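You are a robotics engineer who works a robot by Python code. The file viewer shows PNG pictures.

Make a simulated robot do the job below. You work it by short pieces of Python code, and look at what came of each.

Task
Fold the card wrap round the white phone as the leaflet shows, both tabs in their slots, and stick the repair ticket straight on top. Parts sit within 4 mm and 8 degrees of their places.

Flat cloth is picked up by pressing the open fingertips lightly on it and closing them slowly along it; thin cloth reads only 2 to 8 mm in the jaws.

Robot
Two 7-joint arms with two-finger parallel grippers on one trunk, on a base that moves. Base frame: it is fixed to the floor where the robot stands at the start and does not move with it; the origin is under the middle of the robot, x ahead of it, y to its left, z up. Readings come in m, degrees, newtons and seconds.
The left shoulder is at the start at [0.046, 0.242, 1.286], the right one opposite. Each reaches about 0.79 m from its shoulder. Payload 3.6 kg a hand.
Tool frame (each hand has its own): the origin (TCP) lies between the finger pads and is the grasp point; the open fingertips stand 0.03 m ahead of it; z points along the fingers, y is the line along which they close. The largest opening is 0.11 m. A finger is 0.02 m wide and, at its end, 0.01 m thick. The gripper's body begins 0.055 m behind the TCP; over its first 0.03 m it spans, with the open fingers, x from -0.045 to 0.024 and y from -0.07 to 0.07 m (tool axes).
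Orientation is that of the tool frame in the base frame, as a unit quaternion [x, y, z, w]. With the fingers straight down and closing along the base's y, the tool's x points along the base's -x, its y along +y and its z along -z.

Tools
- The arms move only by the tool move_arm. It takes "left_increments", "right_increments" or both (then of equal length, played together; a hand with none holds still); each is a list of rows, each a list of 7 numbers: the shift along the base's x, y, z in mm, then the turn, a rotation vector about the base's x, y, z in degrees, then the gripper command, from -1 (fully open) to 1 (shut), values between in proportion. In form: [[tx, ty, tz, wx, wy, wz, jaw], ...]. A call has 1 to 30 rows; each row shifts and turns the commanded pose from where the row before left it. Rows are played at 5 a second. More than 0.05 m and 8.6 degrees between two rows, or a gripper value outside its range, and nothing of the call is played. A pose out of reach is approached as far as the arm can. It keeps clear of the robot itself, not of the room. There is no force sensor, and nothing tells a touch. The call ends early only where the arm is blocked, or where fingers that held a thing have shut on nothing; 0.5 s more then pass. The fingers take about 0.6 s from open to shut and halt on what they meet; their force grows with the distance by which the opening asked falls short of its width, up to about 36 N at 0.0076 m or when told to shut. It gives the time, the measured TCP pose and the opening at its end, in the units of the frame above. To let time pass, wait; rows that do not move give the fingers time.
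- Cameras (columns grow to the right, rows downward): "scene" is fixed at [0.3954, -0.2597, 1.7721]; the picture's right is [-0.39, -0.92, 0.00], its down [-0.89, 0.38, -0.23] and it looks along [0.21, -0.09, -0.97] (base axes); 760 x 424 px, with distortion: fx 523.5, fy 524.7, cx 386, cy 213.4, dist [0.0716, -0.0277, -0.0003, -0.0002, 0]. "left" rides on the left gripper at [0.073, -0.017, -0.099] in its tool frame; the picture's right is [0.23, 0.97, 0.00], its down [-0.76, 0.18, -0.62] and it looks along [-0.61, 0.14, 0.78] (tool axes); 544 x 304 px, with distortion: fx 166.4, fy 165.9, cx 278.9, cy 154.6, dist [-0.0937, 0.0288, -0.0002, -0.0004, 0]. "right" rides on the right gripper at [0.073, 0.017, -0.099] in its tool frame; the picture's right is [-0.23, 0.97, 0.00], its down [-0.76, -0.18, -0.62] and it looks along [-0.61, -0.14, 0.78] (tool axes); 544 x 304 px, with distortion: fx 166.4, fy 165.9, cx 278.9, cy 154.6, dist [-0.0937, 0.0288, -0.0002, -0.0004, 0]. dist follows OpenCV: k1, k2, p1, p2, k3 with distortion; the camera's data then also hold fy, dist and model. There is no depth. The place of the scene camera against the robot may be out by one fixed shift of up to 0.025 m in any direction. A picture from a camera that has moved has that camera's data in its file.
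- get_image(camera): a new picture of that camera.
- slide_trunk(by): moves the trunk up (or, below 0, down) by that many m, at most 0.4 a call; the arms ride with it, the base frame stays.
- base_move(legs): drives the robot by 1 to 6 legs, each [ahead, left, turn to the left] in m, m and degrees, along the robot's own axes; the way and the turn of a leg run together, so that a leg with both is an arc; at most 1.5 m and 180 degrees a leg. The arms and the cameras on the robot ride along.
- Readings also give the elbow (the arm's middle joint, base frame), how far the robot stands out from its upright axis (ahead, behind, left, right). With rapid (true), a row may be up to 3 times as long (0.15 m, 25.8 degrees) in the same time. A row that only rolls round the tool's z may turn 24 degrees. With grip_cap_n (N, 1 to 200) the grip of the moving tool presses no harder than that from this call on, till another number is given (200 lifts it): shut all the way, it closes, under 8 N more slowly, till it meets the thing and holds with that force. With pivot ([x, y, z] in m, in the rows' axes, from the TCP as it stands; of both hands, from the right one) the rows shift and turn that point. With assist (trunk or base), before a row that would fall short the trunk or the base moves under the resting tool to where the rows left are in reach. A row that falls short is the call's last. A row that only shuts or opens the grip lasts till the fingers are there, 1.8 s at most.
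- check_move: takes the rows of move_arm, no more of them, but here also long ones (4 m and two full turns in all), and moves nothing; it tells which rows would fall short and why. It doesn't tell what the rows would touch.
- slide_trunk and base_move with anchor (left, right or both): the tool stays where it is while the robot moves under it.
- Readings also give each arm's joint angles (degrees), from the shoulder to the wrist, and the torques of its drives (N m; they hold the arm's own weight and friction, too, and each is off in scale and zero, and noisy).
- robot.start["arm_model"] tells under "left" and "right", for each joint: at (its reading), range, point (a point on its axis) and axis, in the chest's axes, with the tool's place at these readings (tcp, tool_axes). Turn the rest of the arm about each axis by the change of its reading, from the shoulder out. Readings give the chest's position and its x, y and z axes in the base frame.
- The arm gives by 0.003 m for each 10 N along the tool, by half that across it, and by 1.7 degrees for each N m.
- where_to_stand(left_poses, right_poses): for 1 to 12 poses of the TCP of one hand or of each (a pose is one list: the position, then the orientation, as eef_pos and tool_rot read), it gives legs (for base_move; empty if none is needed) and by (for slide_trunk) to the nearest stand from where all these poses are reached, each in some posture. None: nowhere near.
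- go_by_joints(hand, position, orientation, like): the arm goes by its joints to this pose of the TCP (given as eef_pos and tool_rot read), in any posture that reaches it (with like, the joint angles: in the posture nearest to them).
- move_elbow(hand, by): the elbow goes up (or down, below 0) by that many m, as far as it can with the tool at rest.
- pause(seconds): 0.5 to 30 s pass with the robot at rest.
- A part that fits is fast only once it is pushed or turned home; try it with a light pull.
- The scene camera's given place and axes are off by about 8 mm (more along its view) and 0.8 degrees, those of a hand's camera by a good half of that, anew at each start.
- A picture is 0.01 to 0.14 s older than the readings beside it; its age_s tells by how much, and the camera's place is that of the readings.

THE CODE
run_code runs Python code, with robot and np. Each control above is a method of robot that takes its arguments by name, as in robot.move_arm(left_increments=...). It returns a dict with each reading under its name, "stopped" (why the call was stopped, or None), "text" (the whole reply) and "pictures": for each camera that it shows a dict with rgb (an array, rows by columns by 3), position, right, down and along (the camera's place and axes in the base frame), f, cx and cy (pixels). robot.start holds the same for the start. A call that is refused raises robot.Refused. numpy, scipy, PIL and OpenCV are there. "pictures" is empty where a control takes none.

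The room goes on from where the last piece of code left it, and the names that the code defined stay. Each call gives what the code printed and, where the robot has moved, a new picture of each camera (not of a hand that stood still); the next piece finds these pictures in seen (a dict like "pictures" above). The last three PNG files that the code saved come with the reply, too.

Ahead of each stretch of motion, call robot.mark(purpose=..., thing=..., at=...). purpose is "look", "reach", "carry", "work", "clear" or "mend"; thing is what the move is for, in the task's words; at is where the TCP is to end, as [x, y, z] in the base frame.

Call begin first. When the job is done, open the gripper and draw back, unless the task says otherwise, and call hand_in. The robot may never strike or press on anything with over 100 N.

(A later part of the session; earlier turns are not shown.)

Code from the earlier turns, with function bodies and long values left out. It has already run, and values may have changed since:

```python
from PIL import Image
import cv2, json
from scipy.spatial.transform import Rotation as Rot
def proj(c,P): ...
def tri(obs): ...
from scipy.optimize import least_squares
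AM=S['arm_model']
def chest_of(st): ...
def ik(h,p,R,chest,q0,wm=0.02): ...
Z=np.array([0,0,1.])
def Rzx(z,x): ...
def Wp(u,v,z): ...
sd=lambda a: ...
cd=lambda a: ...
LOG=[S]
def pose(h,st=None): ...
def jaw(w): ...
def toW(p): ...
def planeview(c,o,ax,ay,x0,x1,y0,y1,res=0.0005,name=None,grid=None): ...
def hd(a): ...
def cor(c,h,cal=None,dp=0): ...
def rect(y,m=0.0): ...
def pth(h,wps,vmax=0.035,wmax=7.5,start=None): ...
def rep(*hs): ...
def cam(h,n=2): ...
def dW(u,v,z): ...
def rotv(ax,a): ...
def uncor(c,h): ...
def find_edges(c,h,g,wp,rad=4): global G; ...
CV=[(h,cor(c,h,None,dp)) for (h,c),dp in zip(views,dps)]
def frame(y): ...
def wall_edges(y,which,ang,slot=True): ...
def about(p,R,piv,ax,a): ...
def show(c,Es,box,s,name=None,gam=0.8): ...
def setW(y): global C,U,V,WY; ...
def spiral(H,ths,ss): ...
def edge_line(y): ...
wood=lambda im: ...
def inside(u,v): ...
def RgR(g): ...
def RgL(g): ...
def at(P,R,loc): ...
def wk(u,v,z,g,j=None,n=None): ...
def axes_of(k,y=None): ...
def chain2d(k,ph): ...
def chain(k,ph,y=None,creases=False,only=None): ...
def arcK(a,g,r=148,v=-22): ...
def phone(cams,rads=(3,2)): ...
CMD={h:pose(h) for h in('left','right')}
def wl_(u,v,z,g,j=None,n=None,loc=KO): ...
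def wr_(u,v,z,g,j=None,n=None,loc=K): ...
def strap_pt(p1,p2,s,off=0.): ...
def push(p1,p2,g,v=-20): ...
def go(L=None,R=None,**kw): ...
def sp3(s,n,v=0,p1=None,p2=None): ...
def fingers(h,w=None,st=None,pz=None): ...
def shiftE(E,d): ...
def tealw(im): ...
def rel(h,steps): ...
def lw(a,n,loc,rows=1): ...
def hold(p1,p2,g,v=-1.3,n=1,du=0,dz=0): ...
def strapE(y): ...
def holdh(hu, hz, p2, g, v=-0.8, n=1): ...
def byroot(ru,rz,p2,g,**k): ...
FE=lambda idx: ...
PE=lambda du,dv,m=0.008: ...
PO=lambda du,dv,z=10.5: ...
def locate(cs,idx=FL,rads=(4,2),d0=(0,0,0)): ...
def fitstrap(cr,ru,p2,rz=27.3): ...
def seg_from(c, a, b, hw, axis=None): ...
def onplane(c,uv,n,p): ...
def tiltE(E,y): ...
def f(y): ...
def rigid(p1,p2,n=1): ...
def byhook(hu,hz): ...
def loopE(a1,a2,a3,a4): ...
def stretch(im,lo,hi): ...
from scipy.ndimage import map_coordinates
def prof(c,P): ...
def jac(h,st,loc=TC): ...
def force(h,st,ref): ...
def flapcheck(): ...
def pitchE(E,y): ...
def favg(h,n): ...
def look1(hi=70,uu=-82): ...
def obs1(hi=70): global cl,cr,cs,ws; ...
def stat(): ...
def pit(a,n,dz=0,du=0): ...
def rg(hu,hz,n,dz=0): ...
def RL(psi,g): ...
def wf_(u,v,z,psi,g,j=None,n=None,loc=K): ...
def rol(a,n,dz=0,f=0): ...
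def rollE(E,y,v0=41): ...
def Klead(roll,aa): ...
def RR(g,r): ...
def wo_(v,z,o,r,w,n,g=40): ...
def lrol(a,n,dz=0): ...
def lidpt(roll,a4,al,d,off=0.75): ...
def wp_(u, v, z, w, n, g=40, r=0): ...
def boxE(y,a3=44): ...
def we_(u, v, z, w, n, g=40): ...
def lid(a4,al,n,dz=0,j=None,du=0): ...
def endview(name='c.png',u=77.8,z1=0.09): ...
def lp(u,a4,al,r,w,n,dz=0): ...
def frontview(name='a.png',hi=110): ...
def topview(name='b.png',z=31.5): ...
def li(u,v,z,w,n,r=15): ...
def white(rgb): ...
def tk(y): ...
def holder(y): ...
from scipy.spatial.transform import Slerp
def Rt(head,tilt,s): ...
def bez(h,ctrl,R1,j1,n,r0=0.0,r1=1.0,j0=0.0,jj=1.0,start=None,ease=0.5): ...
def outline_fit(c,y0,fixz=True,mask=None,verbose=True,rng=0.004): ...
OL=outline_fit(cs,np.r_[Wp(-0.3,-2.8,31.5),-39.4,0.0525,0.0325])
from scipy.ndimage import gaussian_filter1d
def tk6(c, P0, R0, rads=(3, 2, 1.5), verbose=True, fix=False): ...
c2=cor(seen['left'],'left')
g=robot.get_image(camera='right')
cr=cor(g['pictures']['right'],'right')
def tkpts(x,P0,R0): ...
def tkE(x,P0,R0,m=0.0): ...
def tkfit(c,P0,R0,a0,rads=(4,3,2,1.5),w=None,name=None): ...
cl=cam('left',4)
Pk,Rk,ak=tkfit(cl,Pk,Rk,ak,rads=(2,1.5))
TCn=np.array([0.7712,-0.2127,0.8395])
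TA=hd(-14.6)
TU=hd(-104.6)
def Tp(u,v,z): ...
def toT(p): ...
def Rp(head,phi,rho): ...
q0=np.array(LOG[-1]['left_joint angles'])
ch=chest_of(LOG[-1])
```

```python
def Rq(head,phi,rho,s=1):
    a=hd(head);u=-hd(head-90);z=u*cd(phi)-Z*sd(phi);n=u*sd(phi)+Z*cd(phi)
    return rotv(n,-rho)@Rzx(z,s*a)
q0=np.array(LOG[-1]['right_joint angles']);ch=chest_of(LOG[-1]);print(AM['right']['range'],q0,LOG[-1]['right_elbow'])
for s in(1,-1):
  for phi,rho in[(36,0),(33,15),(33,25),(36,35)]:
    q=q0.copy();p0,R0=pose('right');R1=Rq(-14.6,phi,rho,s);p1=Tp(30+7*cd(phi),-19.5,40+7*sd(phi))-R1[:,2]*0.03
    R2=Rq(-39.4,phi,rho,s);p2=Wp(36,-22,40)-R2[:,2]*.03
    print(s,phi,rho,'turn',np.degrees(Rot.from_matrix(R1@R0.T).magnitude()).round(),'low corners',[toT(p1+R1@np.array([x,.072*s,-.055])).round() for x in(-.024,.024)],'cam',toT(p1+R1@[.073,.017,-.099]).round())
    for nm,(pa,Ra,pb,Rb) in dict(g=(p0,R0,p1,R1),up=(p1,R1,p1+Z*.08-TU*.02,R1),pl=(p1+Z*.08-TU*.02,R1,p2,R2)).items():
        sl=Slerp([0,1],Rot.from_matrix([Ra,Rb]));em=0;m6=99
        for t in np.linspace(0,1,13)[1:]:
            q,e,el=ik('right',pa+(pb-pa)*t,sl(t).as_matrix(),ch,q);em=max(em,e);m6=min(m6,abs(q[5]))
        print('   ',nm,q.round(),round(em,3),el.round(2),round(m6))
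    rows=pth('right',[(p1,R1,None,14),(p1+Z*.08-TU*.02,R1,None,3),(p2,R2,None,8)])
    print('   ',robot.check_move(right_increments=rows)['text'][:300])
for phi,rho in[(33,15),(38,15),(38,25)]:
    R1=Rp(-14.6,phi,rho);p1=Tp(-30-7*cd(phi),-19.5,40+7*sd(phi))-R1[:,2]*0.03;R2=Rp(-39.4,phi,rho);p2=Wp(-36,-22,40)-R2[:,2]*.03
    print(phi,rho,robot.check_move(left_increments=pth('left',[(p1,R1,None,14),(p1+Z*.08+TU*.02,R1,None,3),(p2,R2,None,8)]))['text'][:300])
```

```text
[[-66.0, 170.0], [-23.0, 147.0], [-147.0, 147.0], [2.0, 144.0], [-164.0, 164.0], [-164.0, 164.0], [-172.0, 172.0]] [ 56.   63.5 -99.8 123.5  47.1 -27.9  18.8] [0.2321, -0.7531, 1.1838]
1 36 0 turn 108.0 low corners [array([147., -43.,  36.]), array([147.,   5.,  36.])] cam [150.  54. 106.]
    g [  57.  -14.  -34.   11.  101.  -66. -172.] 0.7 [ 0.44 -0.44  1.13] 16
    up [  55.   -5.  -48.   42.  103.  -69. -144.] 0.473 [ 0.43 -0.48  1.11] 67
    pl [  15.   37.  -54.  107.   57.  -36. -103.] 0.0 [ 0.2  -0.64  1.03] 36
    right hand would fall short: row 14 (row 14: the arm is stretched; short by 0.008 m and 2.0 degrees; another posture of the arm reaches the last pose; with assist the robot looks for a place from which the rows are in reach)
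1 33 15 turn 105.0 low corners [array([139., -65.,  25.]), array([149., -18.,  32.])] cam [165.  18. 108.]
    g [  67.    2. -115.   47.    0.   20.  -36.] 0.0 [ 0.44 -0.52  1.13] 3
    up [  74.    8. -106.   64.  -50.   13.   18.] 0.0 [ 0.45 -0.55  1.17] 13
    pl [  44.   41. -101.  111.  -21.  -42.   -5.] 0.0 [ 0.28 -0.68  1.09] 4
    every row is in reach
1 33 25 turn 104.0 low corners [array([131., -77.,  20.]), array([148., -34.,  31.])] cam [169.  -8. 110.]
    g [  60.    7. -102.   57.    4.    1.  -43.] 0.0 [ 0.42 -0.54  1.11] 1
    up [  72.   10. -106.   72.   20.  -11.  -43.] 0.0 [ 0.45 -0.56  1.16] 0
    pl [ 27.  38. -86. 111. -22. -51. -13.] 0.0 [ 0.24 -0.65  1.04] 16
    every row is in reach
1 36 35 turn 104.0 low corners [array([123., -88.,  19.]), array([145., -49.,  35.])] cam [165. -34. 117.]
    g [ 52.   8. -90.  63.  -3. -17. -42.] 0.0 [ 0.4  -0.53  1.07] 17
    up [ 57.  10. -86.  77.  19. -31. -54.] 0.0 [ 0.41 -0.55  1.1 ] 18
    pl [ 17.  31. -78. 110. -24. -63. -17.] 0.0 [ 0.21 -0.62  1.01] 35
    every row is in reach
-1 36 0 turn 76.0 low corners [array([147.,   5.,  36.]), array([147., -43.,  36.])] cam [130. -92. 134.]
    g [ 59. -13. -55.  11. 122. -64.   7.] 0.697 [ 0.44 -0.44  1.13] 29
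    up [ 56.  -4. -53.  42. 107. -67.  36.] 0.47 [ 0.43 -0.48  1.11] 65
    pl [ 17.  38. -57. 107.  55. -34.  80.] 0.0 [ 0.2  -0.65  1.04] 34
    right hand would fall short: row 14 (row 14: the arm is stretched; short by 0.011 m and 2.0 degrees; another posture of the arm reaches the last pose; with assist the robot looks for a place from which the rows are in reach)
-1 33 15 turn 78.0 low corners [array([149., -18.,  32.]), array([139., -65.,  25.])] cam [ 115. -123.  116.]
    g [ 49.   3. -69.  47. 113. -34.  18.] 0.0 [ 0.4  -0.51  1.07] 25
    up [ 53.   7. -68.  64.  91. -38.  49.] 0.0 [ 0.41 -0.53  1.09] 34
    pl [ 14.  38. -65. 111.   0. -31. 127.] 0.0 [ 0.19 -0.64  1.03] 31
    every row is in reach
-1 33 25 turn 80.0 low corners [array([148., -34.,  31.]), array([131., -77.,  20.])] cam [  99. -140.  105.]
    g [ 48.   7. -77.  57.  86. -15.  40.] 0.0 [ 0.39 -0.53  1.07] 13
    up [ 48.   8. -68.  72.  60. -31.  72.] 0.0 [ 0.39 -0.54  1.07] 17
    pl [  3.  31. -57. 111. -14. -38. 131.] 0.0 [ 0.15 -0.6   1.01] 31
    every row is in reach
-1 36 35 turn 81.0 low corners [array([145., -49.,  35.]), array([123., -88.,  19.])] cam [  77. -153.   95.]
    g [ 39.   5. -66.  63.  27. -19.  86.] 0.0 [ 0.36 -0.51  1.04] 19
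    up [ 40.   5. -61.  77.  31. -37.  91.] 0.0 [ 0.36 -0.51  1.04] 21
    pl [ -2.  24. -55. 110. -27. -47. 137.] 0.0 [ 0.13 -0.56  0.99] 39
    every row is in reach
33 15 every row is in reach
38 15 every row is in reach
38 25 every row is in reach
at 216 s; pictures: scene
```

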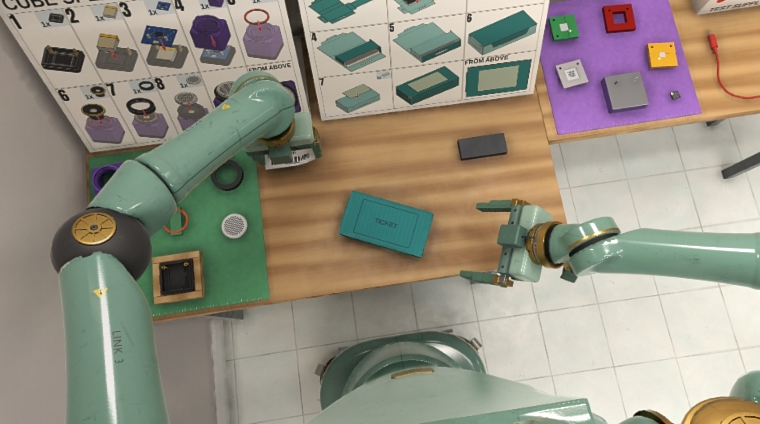

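```python
PHI,RHO=35,15
RQ=Rq(-14.6,PHI,RHO,-1)
def tipT(d,du=0,dv=0,dz=0): return Tp(30+d*cd(PHI)+du,-19.5+dv,39.5+d*sd(PHI)+dz)
pin=tipT(6)-RQ[:,2]*0.03;pre=tipT(6,27,-3,1)-RQ[:,2]*0.03
p0=CMD['right'][0]
wr=bez('right',[p0+dW(-90,10,45),pre+Z*0.075+TU*0.05,pre+TU*0.02+Z*0.015,pre],RQ,jaw(0.024),15,r0=0.0,r1=0.85,j0=0.1,jj=0.7)
pl=CMD['left'][0];RLv=Rt(-27,0,1);side=Tp(-90,-60,105)
wl=[(pl+Z*0.004,None,None,1),(pl+Z*0.013,None,None,1)]+bez('left',[pl+Z*0.035,side+Z*0.008+TU*0.03,side],RLv,1.0,8,j0=0.15,jj=0.9,start=(pl+Z*0.013,CMD['left'][1]))
for i,(p,R,j,_) in enumerate(wr):
    cs_=[toW(p+R@np.array([x,y,z])) for x in(-.024,.024) for y in(-.072,.072) for z in(-.055,-.12)]+[toW(p+R@[.085,.017,-.099])]
    print(i,'tip T',toT(p+R[:,2]*.03).round(),'lowest W',min(cs_,key=lambda a:a[2]).round(),'left T',toT(wl[min(i,9)][0]).round())
robot.mark(purpose='mend',thing='repair ticket',at=[float(x) for x in pin])
go(L=pth('left',wl),R=pth('right',wr),grip_cap_n=200);rep()
cs=cam('scene',4);cl=cam('left',4);cr=cam('right',4)
for c in(cs,cl,cr):
    try: P_,R_=tk6(c,TCn,np.c_[TU,TA,Z],fix=True,verbose=False);print(toT(P_).round(1),np.degrees(np.arctan2(R_[1,1],R_[0,1])).round(2))
    except Exception as e: print(e)
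def look(c,P,half,res,Es=(),gam=0.7,up=Z):
    d=P-c['position'];D=np.linalg.norm(d);d=d/D;ax=np.cross(d,up);ax/=np.linalg.norm(ax);ay=np.cross(ax,d)
    im=planeview(c,P,ax,ay,-half[0],half[0],-half[1],half[1],res);im=np.ascontiguousarray((255*(im.clip(0,255)/255.)**gam).astype(np.uint8))
    def px(Q):
        r=Q-c['position'];r=r*D/(r@d);return (int(round((r@ax+half[0])/res*16)),int(round((half[1]-r@ay)/res*16)))
    for E,col in zip(Es,[(255,0,0),(255,255,0),(0,0,255),(255,0,255)]):
        for e in E: cv2.line(im,px(e[0]),px(e[1]),col,1,cv2.LINE_AA,4)
    return im
Es=[rect(np.r_[TCn,-14.6,.05,.03]),fingers('right')]
for c,n,up in((cs,'a.png',TA),(cl,'b.png',Z),(cr,'c.png',Z)): Image.fromarray(look(c,Tp(25,-8,40),(0.085,0.055),0.00016,Es,up=up)).save(n)
```

```text
0 tip T [ 283. -219.   84.] lowest W [289. -25. 123.] left T [ -2. -21.  88.]
1 tip T [ 270. -210.   90.] lowest W [209.  70. 123.] left T [ -2. -21.  97.]
2 tip T [ 255. -197.   96.] lowest W [195.  72. 122.] left T [ -5. -23. 104.]
3 tip T [ 238. -182.  100.] lowest W [178.  75. 121.] left T [-14. -29. 109.]
4 tip T [ 220. -165.  104.] lowest W [159.  79. 118.] left T [-27. -36. 112.]
5 tip T [ 202. -146.  106.] lowest W [138.  84. 115.] left T [-41. -44. 112.]
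6 tip T [ 184. -125.  106.] lowest W [116.  89. 110.] left T [-56. -51. 111.]
7 tip T [ 165. -105.  104.] lowest W [ 93.  93. 103.] left T [-70. -56. 109.]
8 tip T [147. -85. 101.] lowest W [70. 97. 95.] left T [-81. -59. 107.]
9 tip T [129. -66.  95.] lowest W [48. 99. 86.] left T [-90. -60. 105.]
10 tip T [112. -50.  86.] lowest W [27. 99. 74.] left T [-90. -60. 105.]
11 tip T [ 97. -36.  76.] lowest W [ 8. 97. 62.] left T [-90. -60. 105.]
12 tip T [ 83. -27.  65.] lowest W [-8. 93. 49.] left T [-90. -60. 105.]
13 tip T [ 71. -23.  53.] lowest W [-20.  92.  37.] left T [-90. -60. 105.]
14 tip T [ 62. -22.  44.] lowest W [-29.  89.  28.] left T [-90. -60. 105.]
left t 219.8 W [-267.3   -6.8  106.3] tip [-267.2   -6.9   76.3] err [-1.9  0.9  1.3] [-0.2 -0.1 -0.1] w 0.0 
   q [82.5, 36.7, -107.5, 80.3, 105.7, -76.2, -125.1] tau [15.81, 0.74, 7.01, -0.79, -0.14, -0.39, 0.07]
right t 219.8 W [-118.5   91.    61.2] tip [-143.5   88.4   44.8] err [-1.6  0.2  0.6] [-0.1  0.4  0.3] w 0.0236 
   q [52.6, 8.9, -78.1, 53.2, 116.0, -29.7, 20.8] tau [9.9, -2.77, 4.09, 3.14, 0.18, 0.41, 0.02]
[ 0.3 -4.8 46.8] -14.44
[-1.  -0.  40.4] -14.62
[ 0.6 -3.2 39.1] -14.35
at 220 s; pictures: scene, right, left, a.png, b.png, c.png
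```

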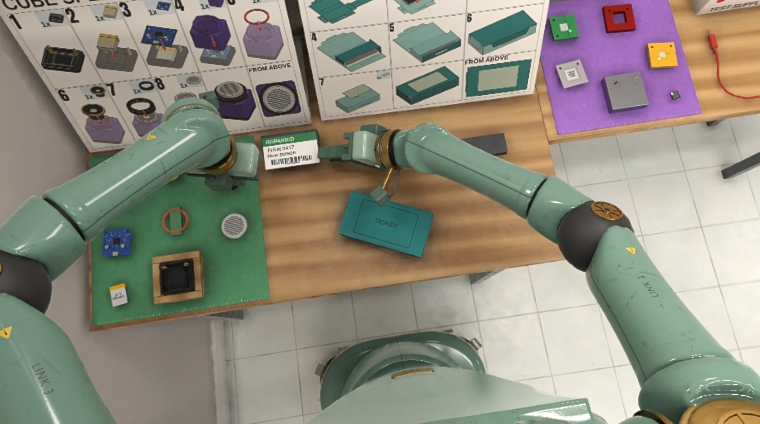

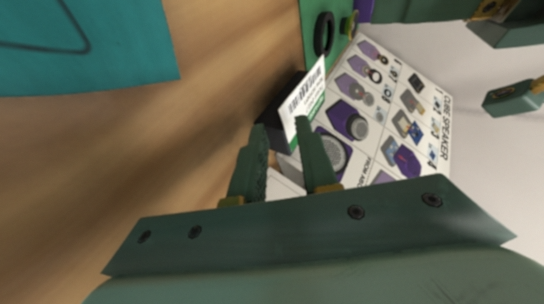

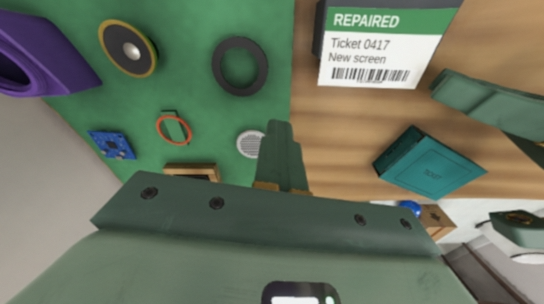

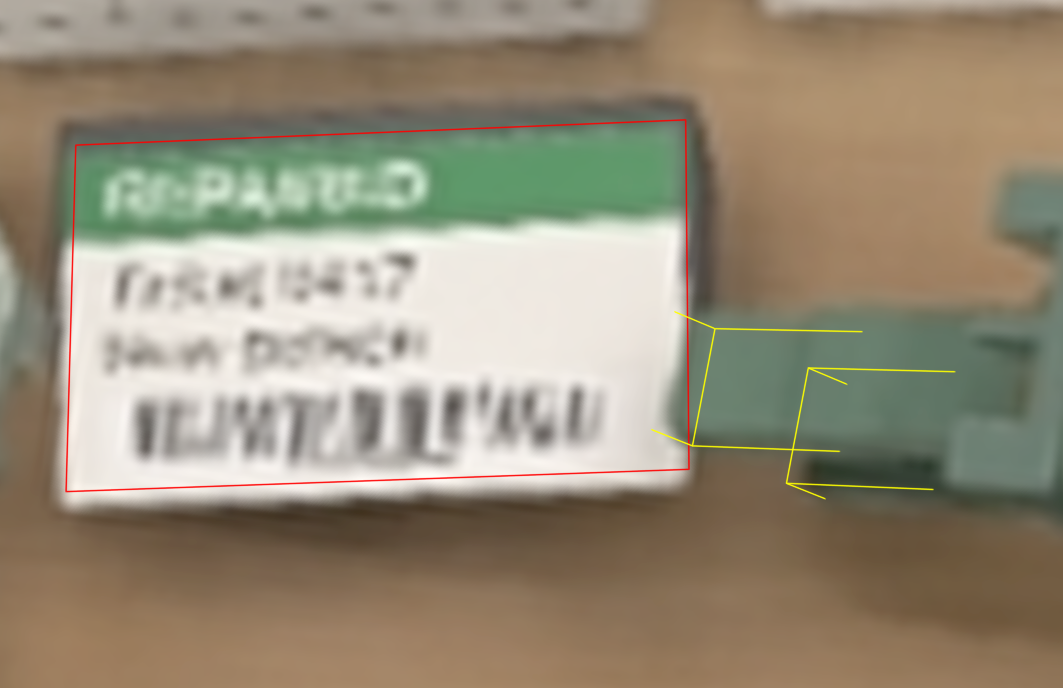

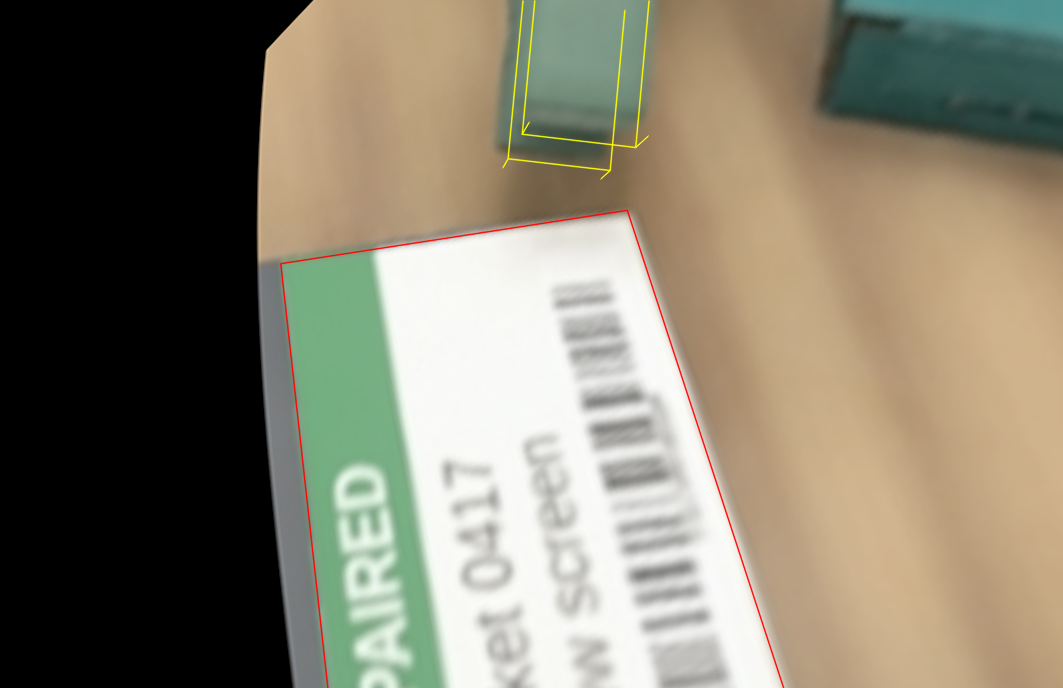

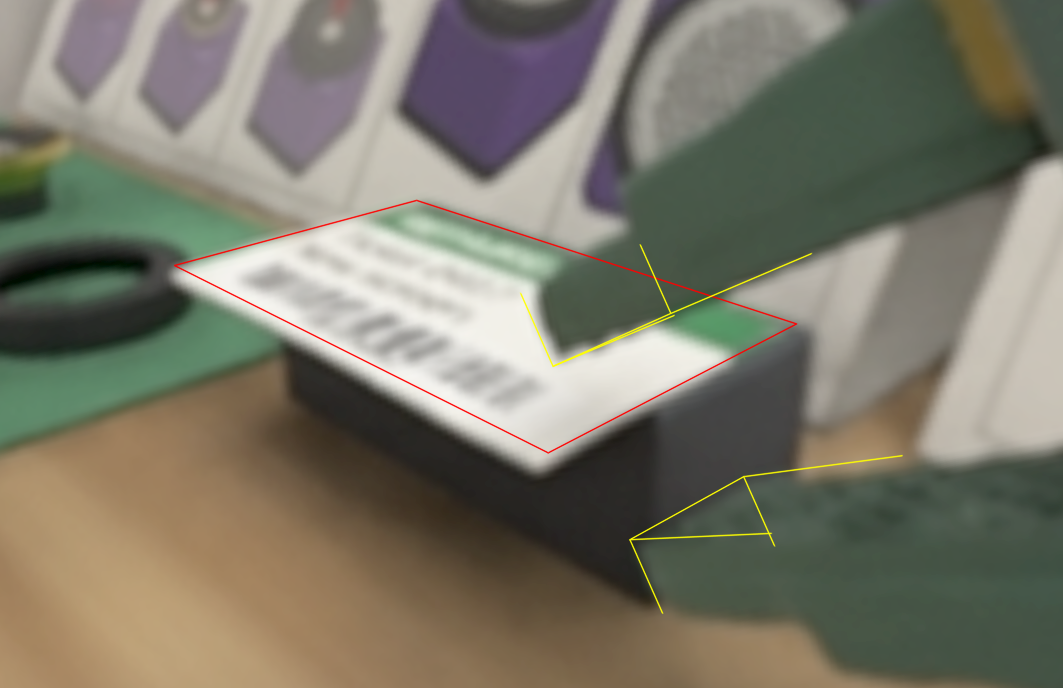

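```python
REFT=LOG[-1]
p1=CMD['right'][0]-TU*0.027-Z*0.0025;bk=TU*cd(PHI)+Z*sd(PHI)
robot.mark(purpose='reach',thing='repair ticket',at=[float(x) for x in p1+bk*0.0025])
go(R=pth('right',[(p1+TU*0.005,None,None,2),(p1,None,None,1),(p1+bk*0.0015,None,jaw(0.012),1),(p1+bk*0.0025,None,1.0,1),(None,None,1.0,1)]));rep('right');print(force('right',LOG[-1],REFT).round(1))
def tkfit2(cs_,P0,R0,a0,rads=(4,3,2,1.5),offs=None,pa=0.005):
    x=np.r_[np.zeros(6),a0];E=lambda x:tkE(x,P0,R0,.08)
    for rad in rads:
        OB=[]
        for c in cs_:
            ob=[];I=c['rgb'].astype(np.float32)
            for i,(a,b) in enumerate(E(x)):
                for t in np.linspace(0,1,6 if i<15 else 16):
                    P=a+(b-a)*t;uv=proj(c,P)[0]
                    if not(6<uv[0]<I.shape[1]-6 and 6<uv[1]<I.shape[0]-6): continue
                    if 'mask' in c and c['mask'][int(uv[1]),int(uv[0])]: continue
                    tg=proj(c,P+(b-a)*1e-3)[0]-uv;nn=np.array([tg[1],-tg[0]]);nn/=np.linalg.norm(nn)
                    s=np.arange(-rad-2,rad+2.01,.1);pr=np.array([map_coordinates(I[...,k],[uv[1]+s*nn[1],uv[0]+s*nn[0]],order=1) for k in range(3)])
                    g=np.linalg.norm(gaussian_filter1d(np.gradient(pr,.1,axis=1),6,axis=1),axis=0)[20:-20];k=g.argmax()
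                    if g[k]>10 and 1<k<len(g)-2: ob.append(np.r_[i,t,uv+s[20+k]*nn,nn])
            OB.append(np.array(ob).reshape(-1,6))
        def f(x):
            r=[];EE=E(x)
            for c,ob in zip(cs_,OB):
                e=EE[ob[:,0].astype(int)];r.append(((proj(c,e[:,0]+ob[:,1:2]*(e[:,1]-e[:,0]))-ob[:,2:4])*ob[:,4:6]).sum(1))
            return np.r_[np.concatenate(r),0.02*x[3:5],pa*(x[6:]-a0)]
        s_=least_squares(f,x,loss='soft_l1',f_scale=.3);x=s_.x
    Q,v,P,R_=tkpts(x,P0,R0)
    print([len(o) for o in OB],np.sqrt(np.mean(s_.fun**2)).round(2),'head',np.degrees(np.arctan2(v[1],v[0])).round(2),'tilt u,v',np.degrees(np.arcsin(R_[2,:2])).round(1),'ang',x[6:].round(1))
    return P,R_,x[6:],Q
cl=cam('left',4);cr=cam('right',4)
Pk,Rk,ak,Qk=tkfit2([cl],Tp(-1,0,40.4),np.c_[TU,TA,Z],np.array([0,0,0,35.]));print([toT(q).round(1) for q in Qk])
Es=[list(tkE(np.r_[np.zeros(6),ak],Pk,Rk))]
for c,n,up in((cl,'b.png',TA),(cr,'c.png',Z)): Image.fromarray(look(c,Tp(15,-8,40),(0.085,0.055),0.00016,Es if c is cl else [],up=up)).save(n)
```

```text
right t 221.1 W [-141.7   79.7   61.1] tip [-166.5   77.    44.4] err [-2.  -1.   1.6] [-0.1 -0.2  0.4] w 0.0002 
   q [53.2, 4.3, -78.4, 48.7, 114.8, -29.6, 21.6] tau [10.19, -2.83, 4.14, 2.59, 0.14, 0.52, 0.02]
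[-1.2  1.  -1.2]
[109] 0.14 head -14.59 tilt u,v [-1.5 -0.7] ang [-6.7 -1.8  5.3 40.2]
[array([-50.4,  -0.1,  39.1]), array([-30.5,  -0.1,  40.9]), array([-10.5,  -0.1,  41. ]), array([ 9.5, -0.1, 40.5]), array([29.4, -0.1, 41.9]), array([45. ,  0.1, 54.4])]
at 221 s; pictures: scene, right, b.png, c.png
```

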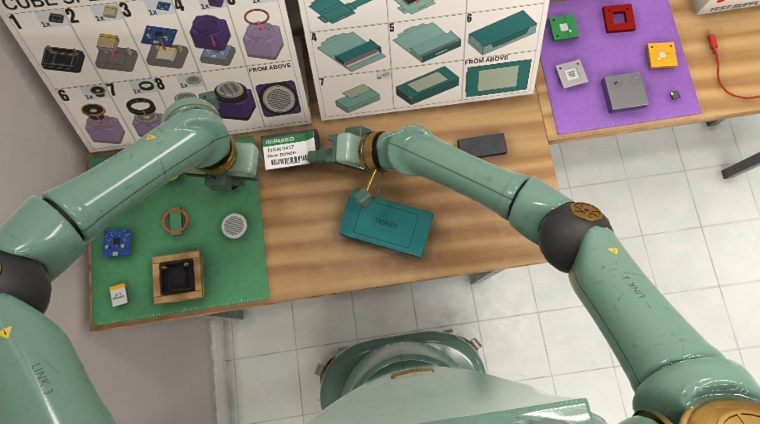

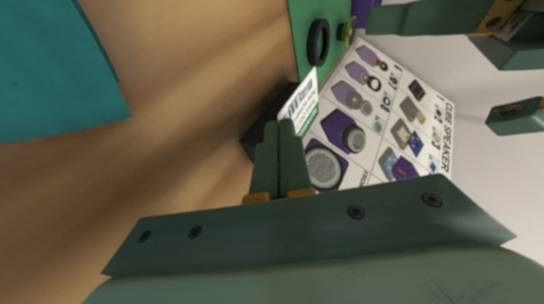

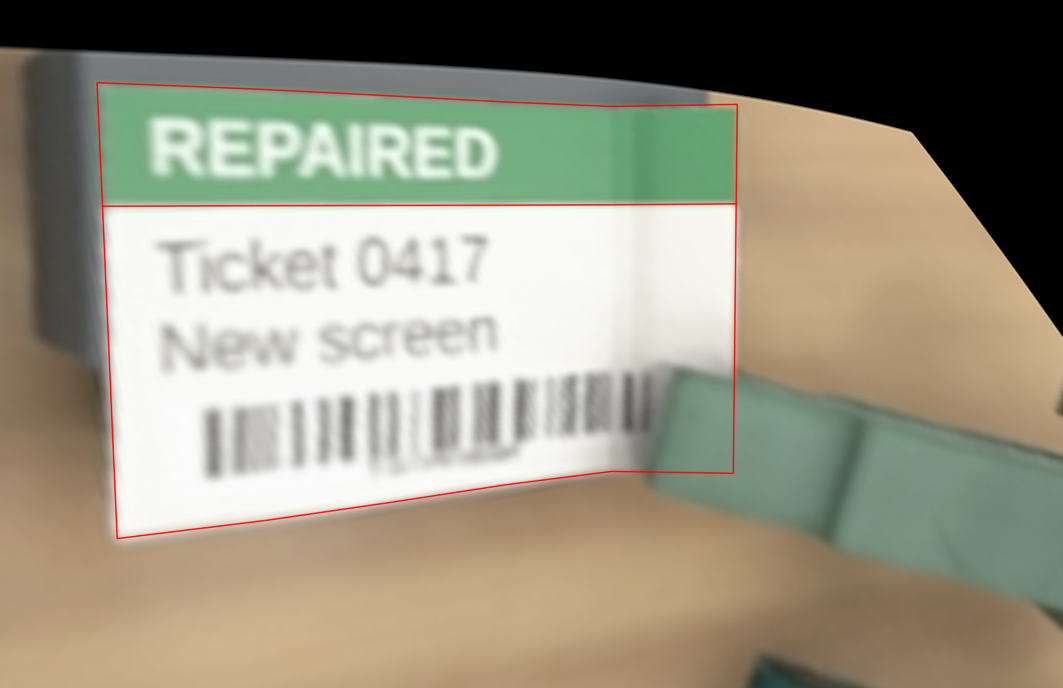

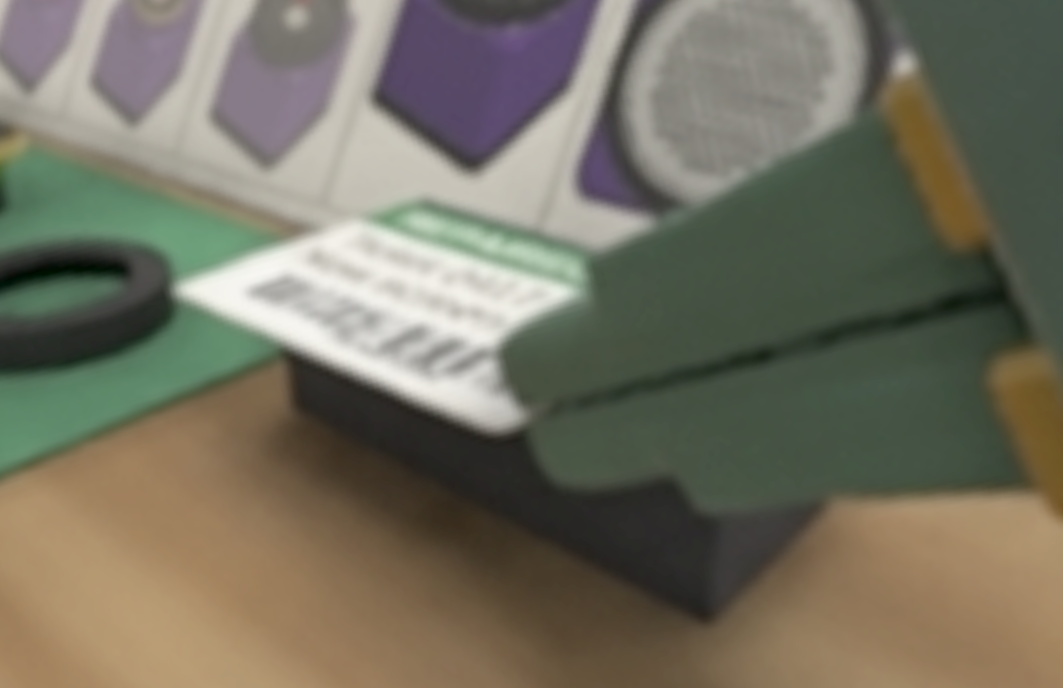

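```python
place=Wp(62,-28,60)
robot.mark(purpose='carry',thing='repair ticket',at=[float(x) for x in place])
p0=CMD['right'][0];PEEL0=p0.copy()
wp=[(p0+(TU*a+Z*b)/1000,None,None,1) for a,b in[(-1,5),(-3.5,10),(-7,15),(-9.5,20),(-11.5,25),(-13.5,30)]]
go(R=pth('right',wp));rep('right');print(force('right',LOG[-1],REFT).round(1))
cl=cam('left',4);cr=cam('right',4)
Pk,Rk,ak,Qk=tkfit2([cl],Tp(-3,0,46),rotv(TA,-35)@np.c_[TU,TA,Z],np.array([30,25,10,0.]));print([toT(q).round(1) for q in Qk])
Es=[list(tkE(np.r_[np.zeros(6),ak],Pk,Rk))]
for c,n,up in((cl,'b.png',TA),(cr,'c.png',Z)): Image.fromarray(look(c,Tp(0,-8,50),(0.085,0.055),0.00016,Es if c is cl else [],up=up)).save(n)
```

```text
right t 222.9 W [-154.1   75.7   91.3] tip [-178.9   73.    74.6] err [-2.1  0.5  1.8] [-0.  -0.1  0.4] w 0.0002 
   q [58.8, 6.1, -85.9, 55.3, 111.9, -25.6, 32.4] tau [10.68, -3.99, 4.52, 2.81, 0.18, 0.53, 0.02]
[-2.6  0.8 -0.8]
[82] 0.09 head -16.17 tilt u,v [28.4 -2.6] ang [16.7  9.5  3.6  8.1]
[array([-55.4,   1. ,  40.1]), array([-35.9,   0.7,  44.2]), array([-17. ,   0.5,  50.7]), array([ 0.6,  0.4, 60.2]), array([17.6,  0.4, 70.8]), array([33.6,  0.5, 82.7])]
at 223 s; pictures: scene, right, b.png, c.png
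```

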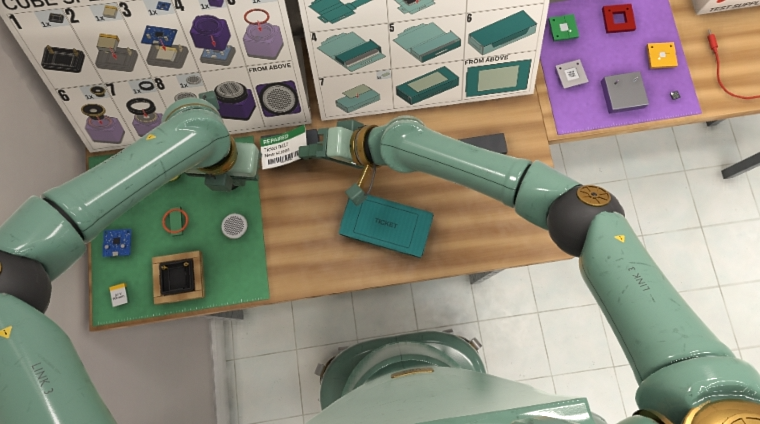

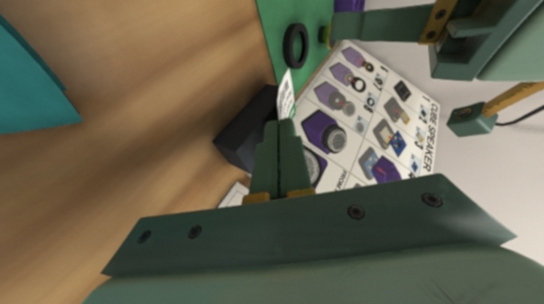

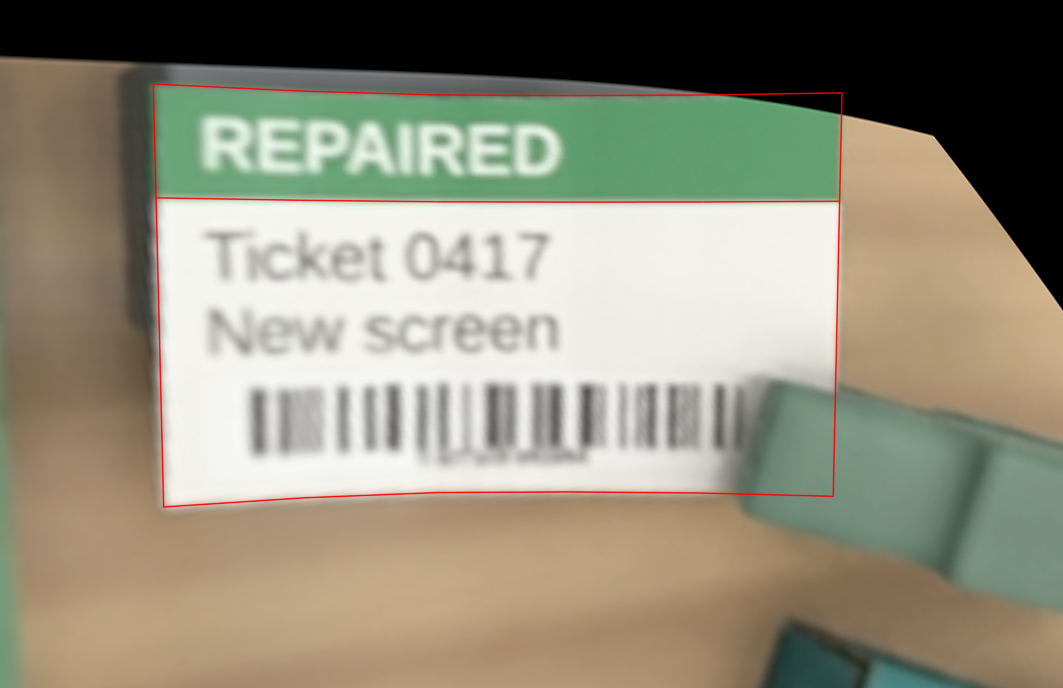

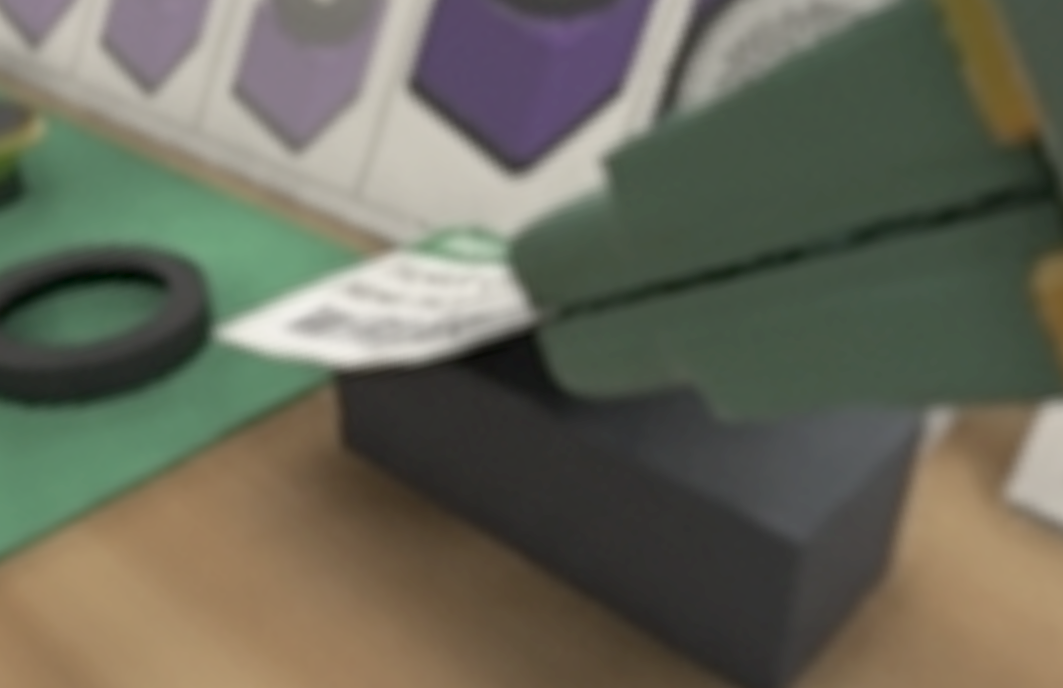

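```python
p,R=pose('right');H1t=R.T@(Qk[4]-p);print(H1t*1000)
LV=hd(OL[3]);LU=hd(OL[3]-90)
def Lp(u,v,z): return np.r_[OL[:2],0.8]+(LU*u+LV*v+Z*z)/1000
def toL(p): return (np.array(p)-np.r_[OL[:2],0.8])@np.c_[LU,LV,Z]*1000
R2=rotv(Z,OL[3]+14.9)@CMD['right'][1];p2=Lp(10,0,110)-R2@H1t;p0=CMD['right'][0]
wr=bez('right',[p0+Z*0.06+TU*0.01,p2+Z*0.02+(p0-p2)*[.4,.4,0],p2],R2,None,12,r0=0.15,r1=0.95)
pl=CMD['left'][0];RLp=Rt(OL[3],0,1);sb=Lp(-95,-2,92)
wl=[(pl,CMD['left'][1],1.0,1)]*2+bez('left',[(pl+sb)/2+Z*0.012-LV*0.01,sb],RLp,None,10)
for a,b in zip(wr,wl):
    h=a[0]+a[1]@H1t;print(toL(h).round(),toT(h).round(),'left rel',(toL(b[0]-Z*.03)-toL(h)).round())
go(L=pth('left',wl),R=pth('right',wr));rep()
cl=cam('left',4);cr=cam('right',4);cs=cam('scene',4)
for c,n,up in((cs,'a.png',LV),(cl,'b.png',Z),(cr,'c.png',Z)): Image.fromarray(look(c,Lp(-10,0,65),(0.11,0.08),0.0002,[rect(OL)],up=up)).save(n)
```

```text
[-19.6734  -0.8293  40.9231]
[-187.   91.   81.] [22. -2. 81.] left rel [ -78. -100.   -6.]
[-178.   88.   95.] [29. -9. 95.] left rel [-87. -97. -20.]
[-163.   82.  106.] [ 41. -20. 106.] left rel [-91. -92. -30.]
[-144.   74.  114.] [ 55. -36. 114.] left rel [-95. -84. -38.]
[-122.   64.  119.] [ 70. -54. 119.] left rel [-98. -74. -43.]
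[-100.   53.  121.] [ 85. -74. 121.] left rel [-101.  -63.  -45.]
[-77.  41. 122.] [101. -93. 122.] left rel [-102.  -52.  -47.]
[-55.  31. 121.] [ 117. -112.  121.] left rel [-103.  -40.  -48.]
[-35.  21. 118.] [ 131. -130.  118.] left rel [-103.  -28.  -49.]
[-17.  12. 116.] [ 144. -145.  116.] left rel [-104.  -18.  -49.]
[ -1.   5. 113.] [ 155. -158.  113.] left rel [-104.   -9.  -48.]
[ 10.   0. 110.] [ 163. -167.  110.] left rel [-105.   -2.  -48.]
left t 225.8 W [-96.2  -1.4  93.4] tip [-96.3  -1.5  63.4] err [-0.6  2.   1.4] [-0.3  0.1  0.1] w 0.0 
   q [81.5, 20.1, -110.5, 88.9, 99.5, -77.7, -109.6] tau [15.73, -0.04, 7.63, -0.07, -0.04, -0.32, 0.02]
right t 225.8 W [ 34.3 -32.1 131.9] tip [ 10.5 -24.3 115.4] err [-2.6  0.8  1.5] [0.2 0.2 0.5] w 0.0002 
   q [25.1, 38.2, -69.4, 123.6, 14.6, -51.4, 131.7] tau [4.82, 1.0, 3.58, 4.75, -0.46, 0.51, 0.05]
at 226 s; pictures: scene, right, left, a.png, b.png, c.png
```

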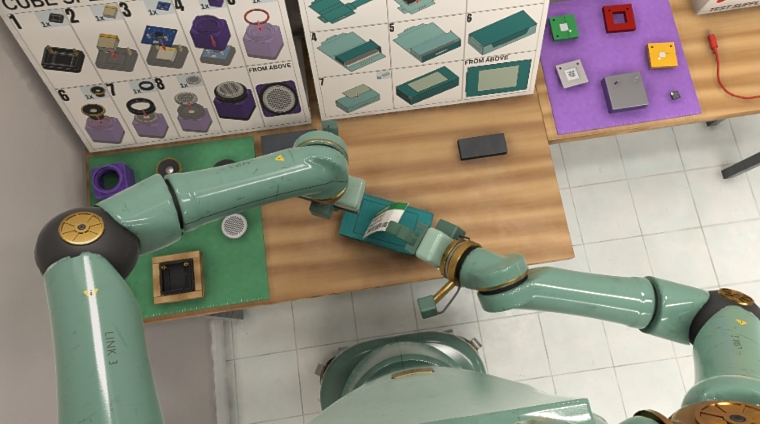

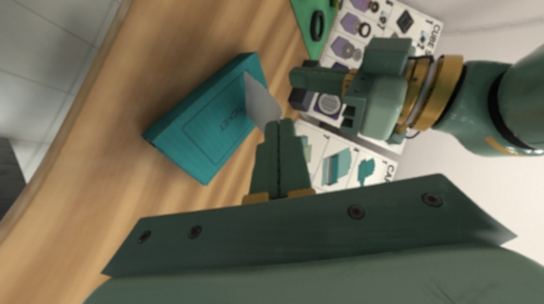

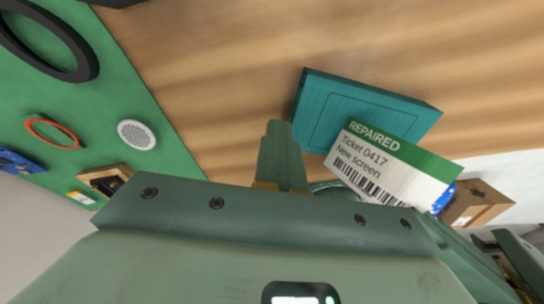

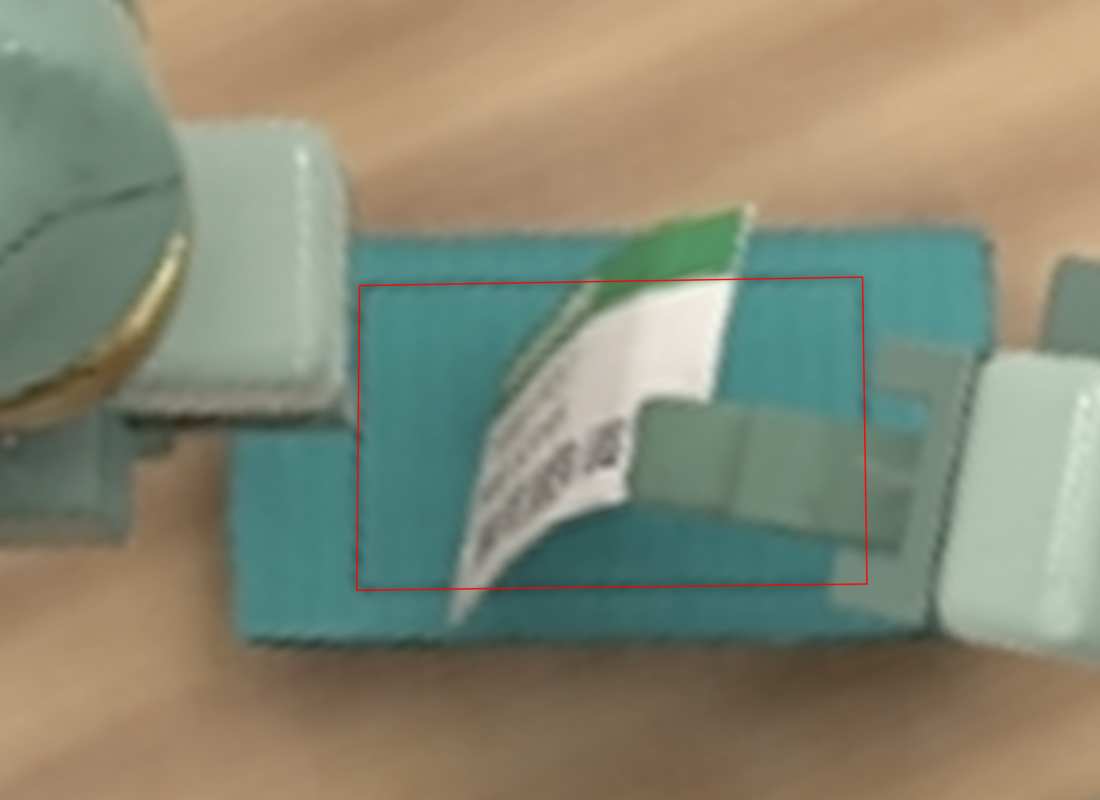

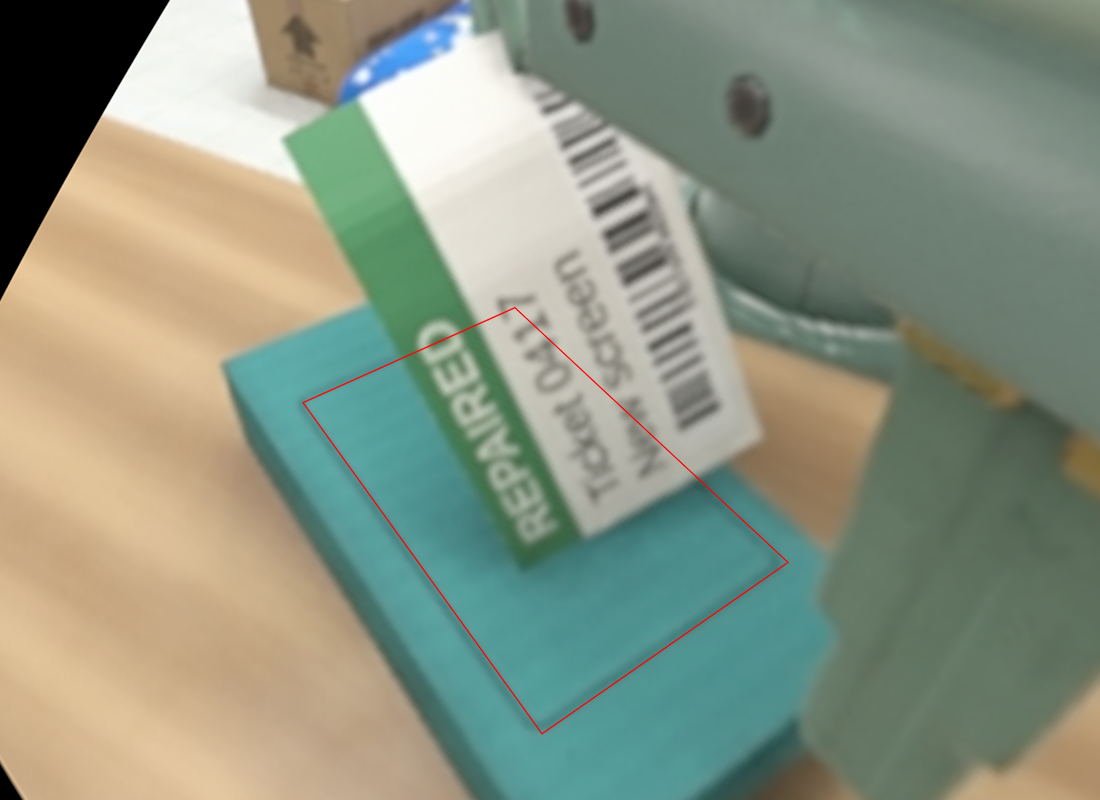

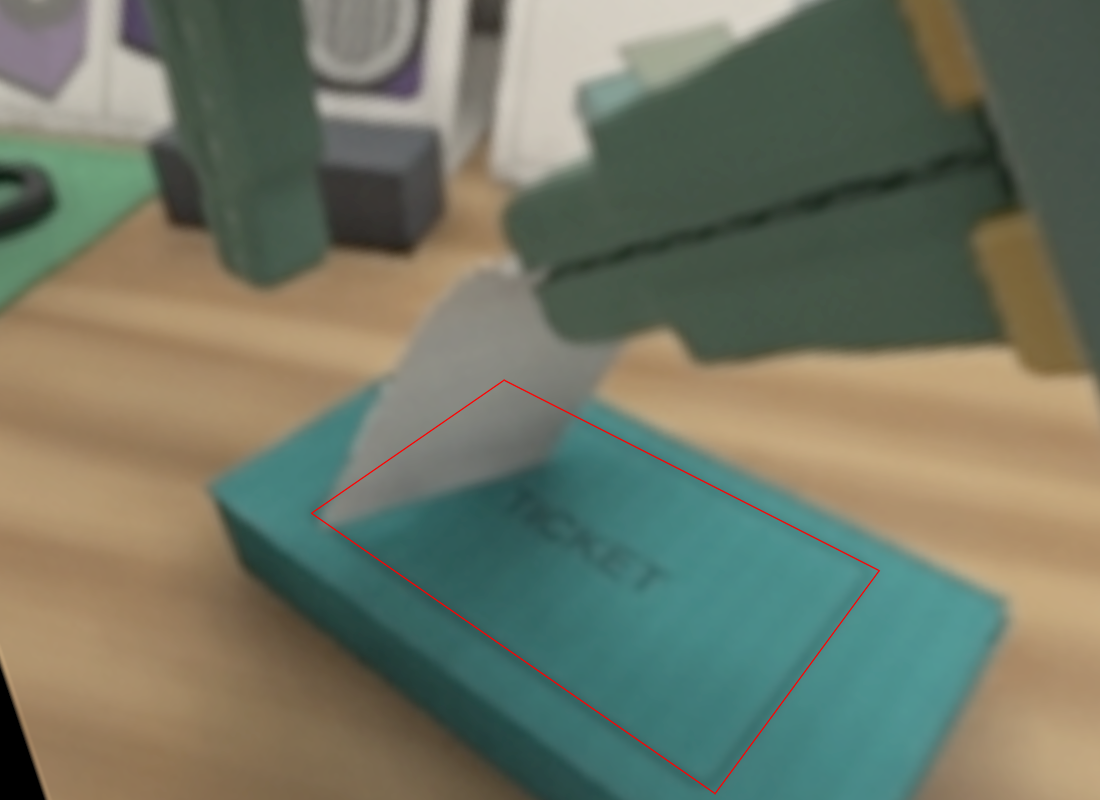

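```python
def unlook(c,P,half,res,xy,up=Z):
    d=P-c['position'];d=d/np.linalg.norm(d);ax=np.cross(d,up);ax/=np.linalg.norm(ax);ay=np.cross(ax,d)
    return proj(c,P+ax*(xy[0]*res-half[0])+ay*(half[1]-xy[1]*res))[0]
ul=lambda c,xy,up=Z:unlook(c,Lp(-10,0,65),(0.11,0.08),0.0002,xy,up)
cl2=cam('left',2)
A1,e=tri([(cl,ul(cl,(763,437))),(cr,ul(cr,(318,530))),(cs,ul(cs,(450,628),LV))]);print(toL(A1).round(1),e)
A2,e=tri([(cl,ul(cl,(522,570))),(cr,ul(cr,(550,460)))]);print(toL(A2).round(1),e)
A3,e=tri([(cl,ul(cl,(282,138))),(cs,ul(cs,(752,204),LV))]);print(toL(A3).round(1),e)
v_=(A2-A1)/np.linalg.norm(A2-A1);u_=LU*cd(63)+Z*sd(63);u_-=v_*(u_@v_);u_/=np.linalg.norm(u_)
Pk,Rk,ak,Qk=tkfit2([cl],(A1+A2)/2+u_*0.05,np.c_[u_,v_,np.cross(u_,v_)],np.array([-3,-3,-10,-28.]),rads=(6,4,3,2,1.5));print([toL(q).round(1) for q in Qk])
Pk,Rk,ak,Qk=tkfit2([cl2],Pk,Rk,ak,rads=(4,3,2,1.5));print([toL(q).round(1) for q in Qk])
p,R=pose('right');print('v in tool',R.T@Rk[:,1],'H1',R.T@(Qk[4]-p)*1000)
Es=[list(tkE(np.r_[np.zeros(6),ak],Pk,Rk))]
for c,n,up in((cs,'a.png',LV),(cl2,'b.png',Z),(cr,'c.png',Z)): Image.fromarray(look(c,Lp(-10,0,65),(0.11,0.08),0.0002,Es,up=up)).save(n)
```

```text
[-32.2 -42.8  46.9] [array([-0.4,  0.6]), array([-0.6,  0.9]), array([-0.3, -0.2])]
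[-21.9  15.2  32.2] [array([-0.5,  0.2]), array([-0. ,  0.4])]
[ 32.1  27.7 112.3] [array([-0.3,  0.1]), array([ 0.1, -0.1])]
[86] 0.39 head -60.91 tilt u,v [ 62.  -19.3] ang [-8.8 -7.2  1.1 -0.6]
[array([-23.1, -14.4,  36.8]), array([-16.8,  -9.9,  55.2]), array([-10.1,  -5.6,  73.6]), array([-1.3, -2.4, 91.2]), array([  7.3,   0.9, 109. ]), array([ 16.3,   4. , 126.6])]
[101] 0.26 head -51.13 tilt u,v [ 53.7 -16. ] ang [ -9.  -16.9 -10.6  -7.5]
[array([-27.3, -12.5,  39.8]), array([-18.3,  -9.3,  57.4]), array([-11.8,  -5.2,  75.9]), array([-0.2, -2.9, 92. ]), array([ 14.1,  -1.8, 105.9]), array([ 27.7,  -0.3, 120.5])]
v in tool [-0.9086 -0.3476  0.2317] H1 [-17.9128  -9.5812  37.9216]
at 226 s; pictures: a.png, b.png, c.png
```

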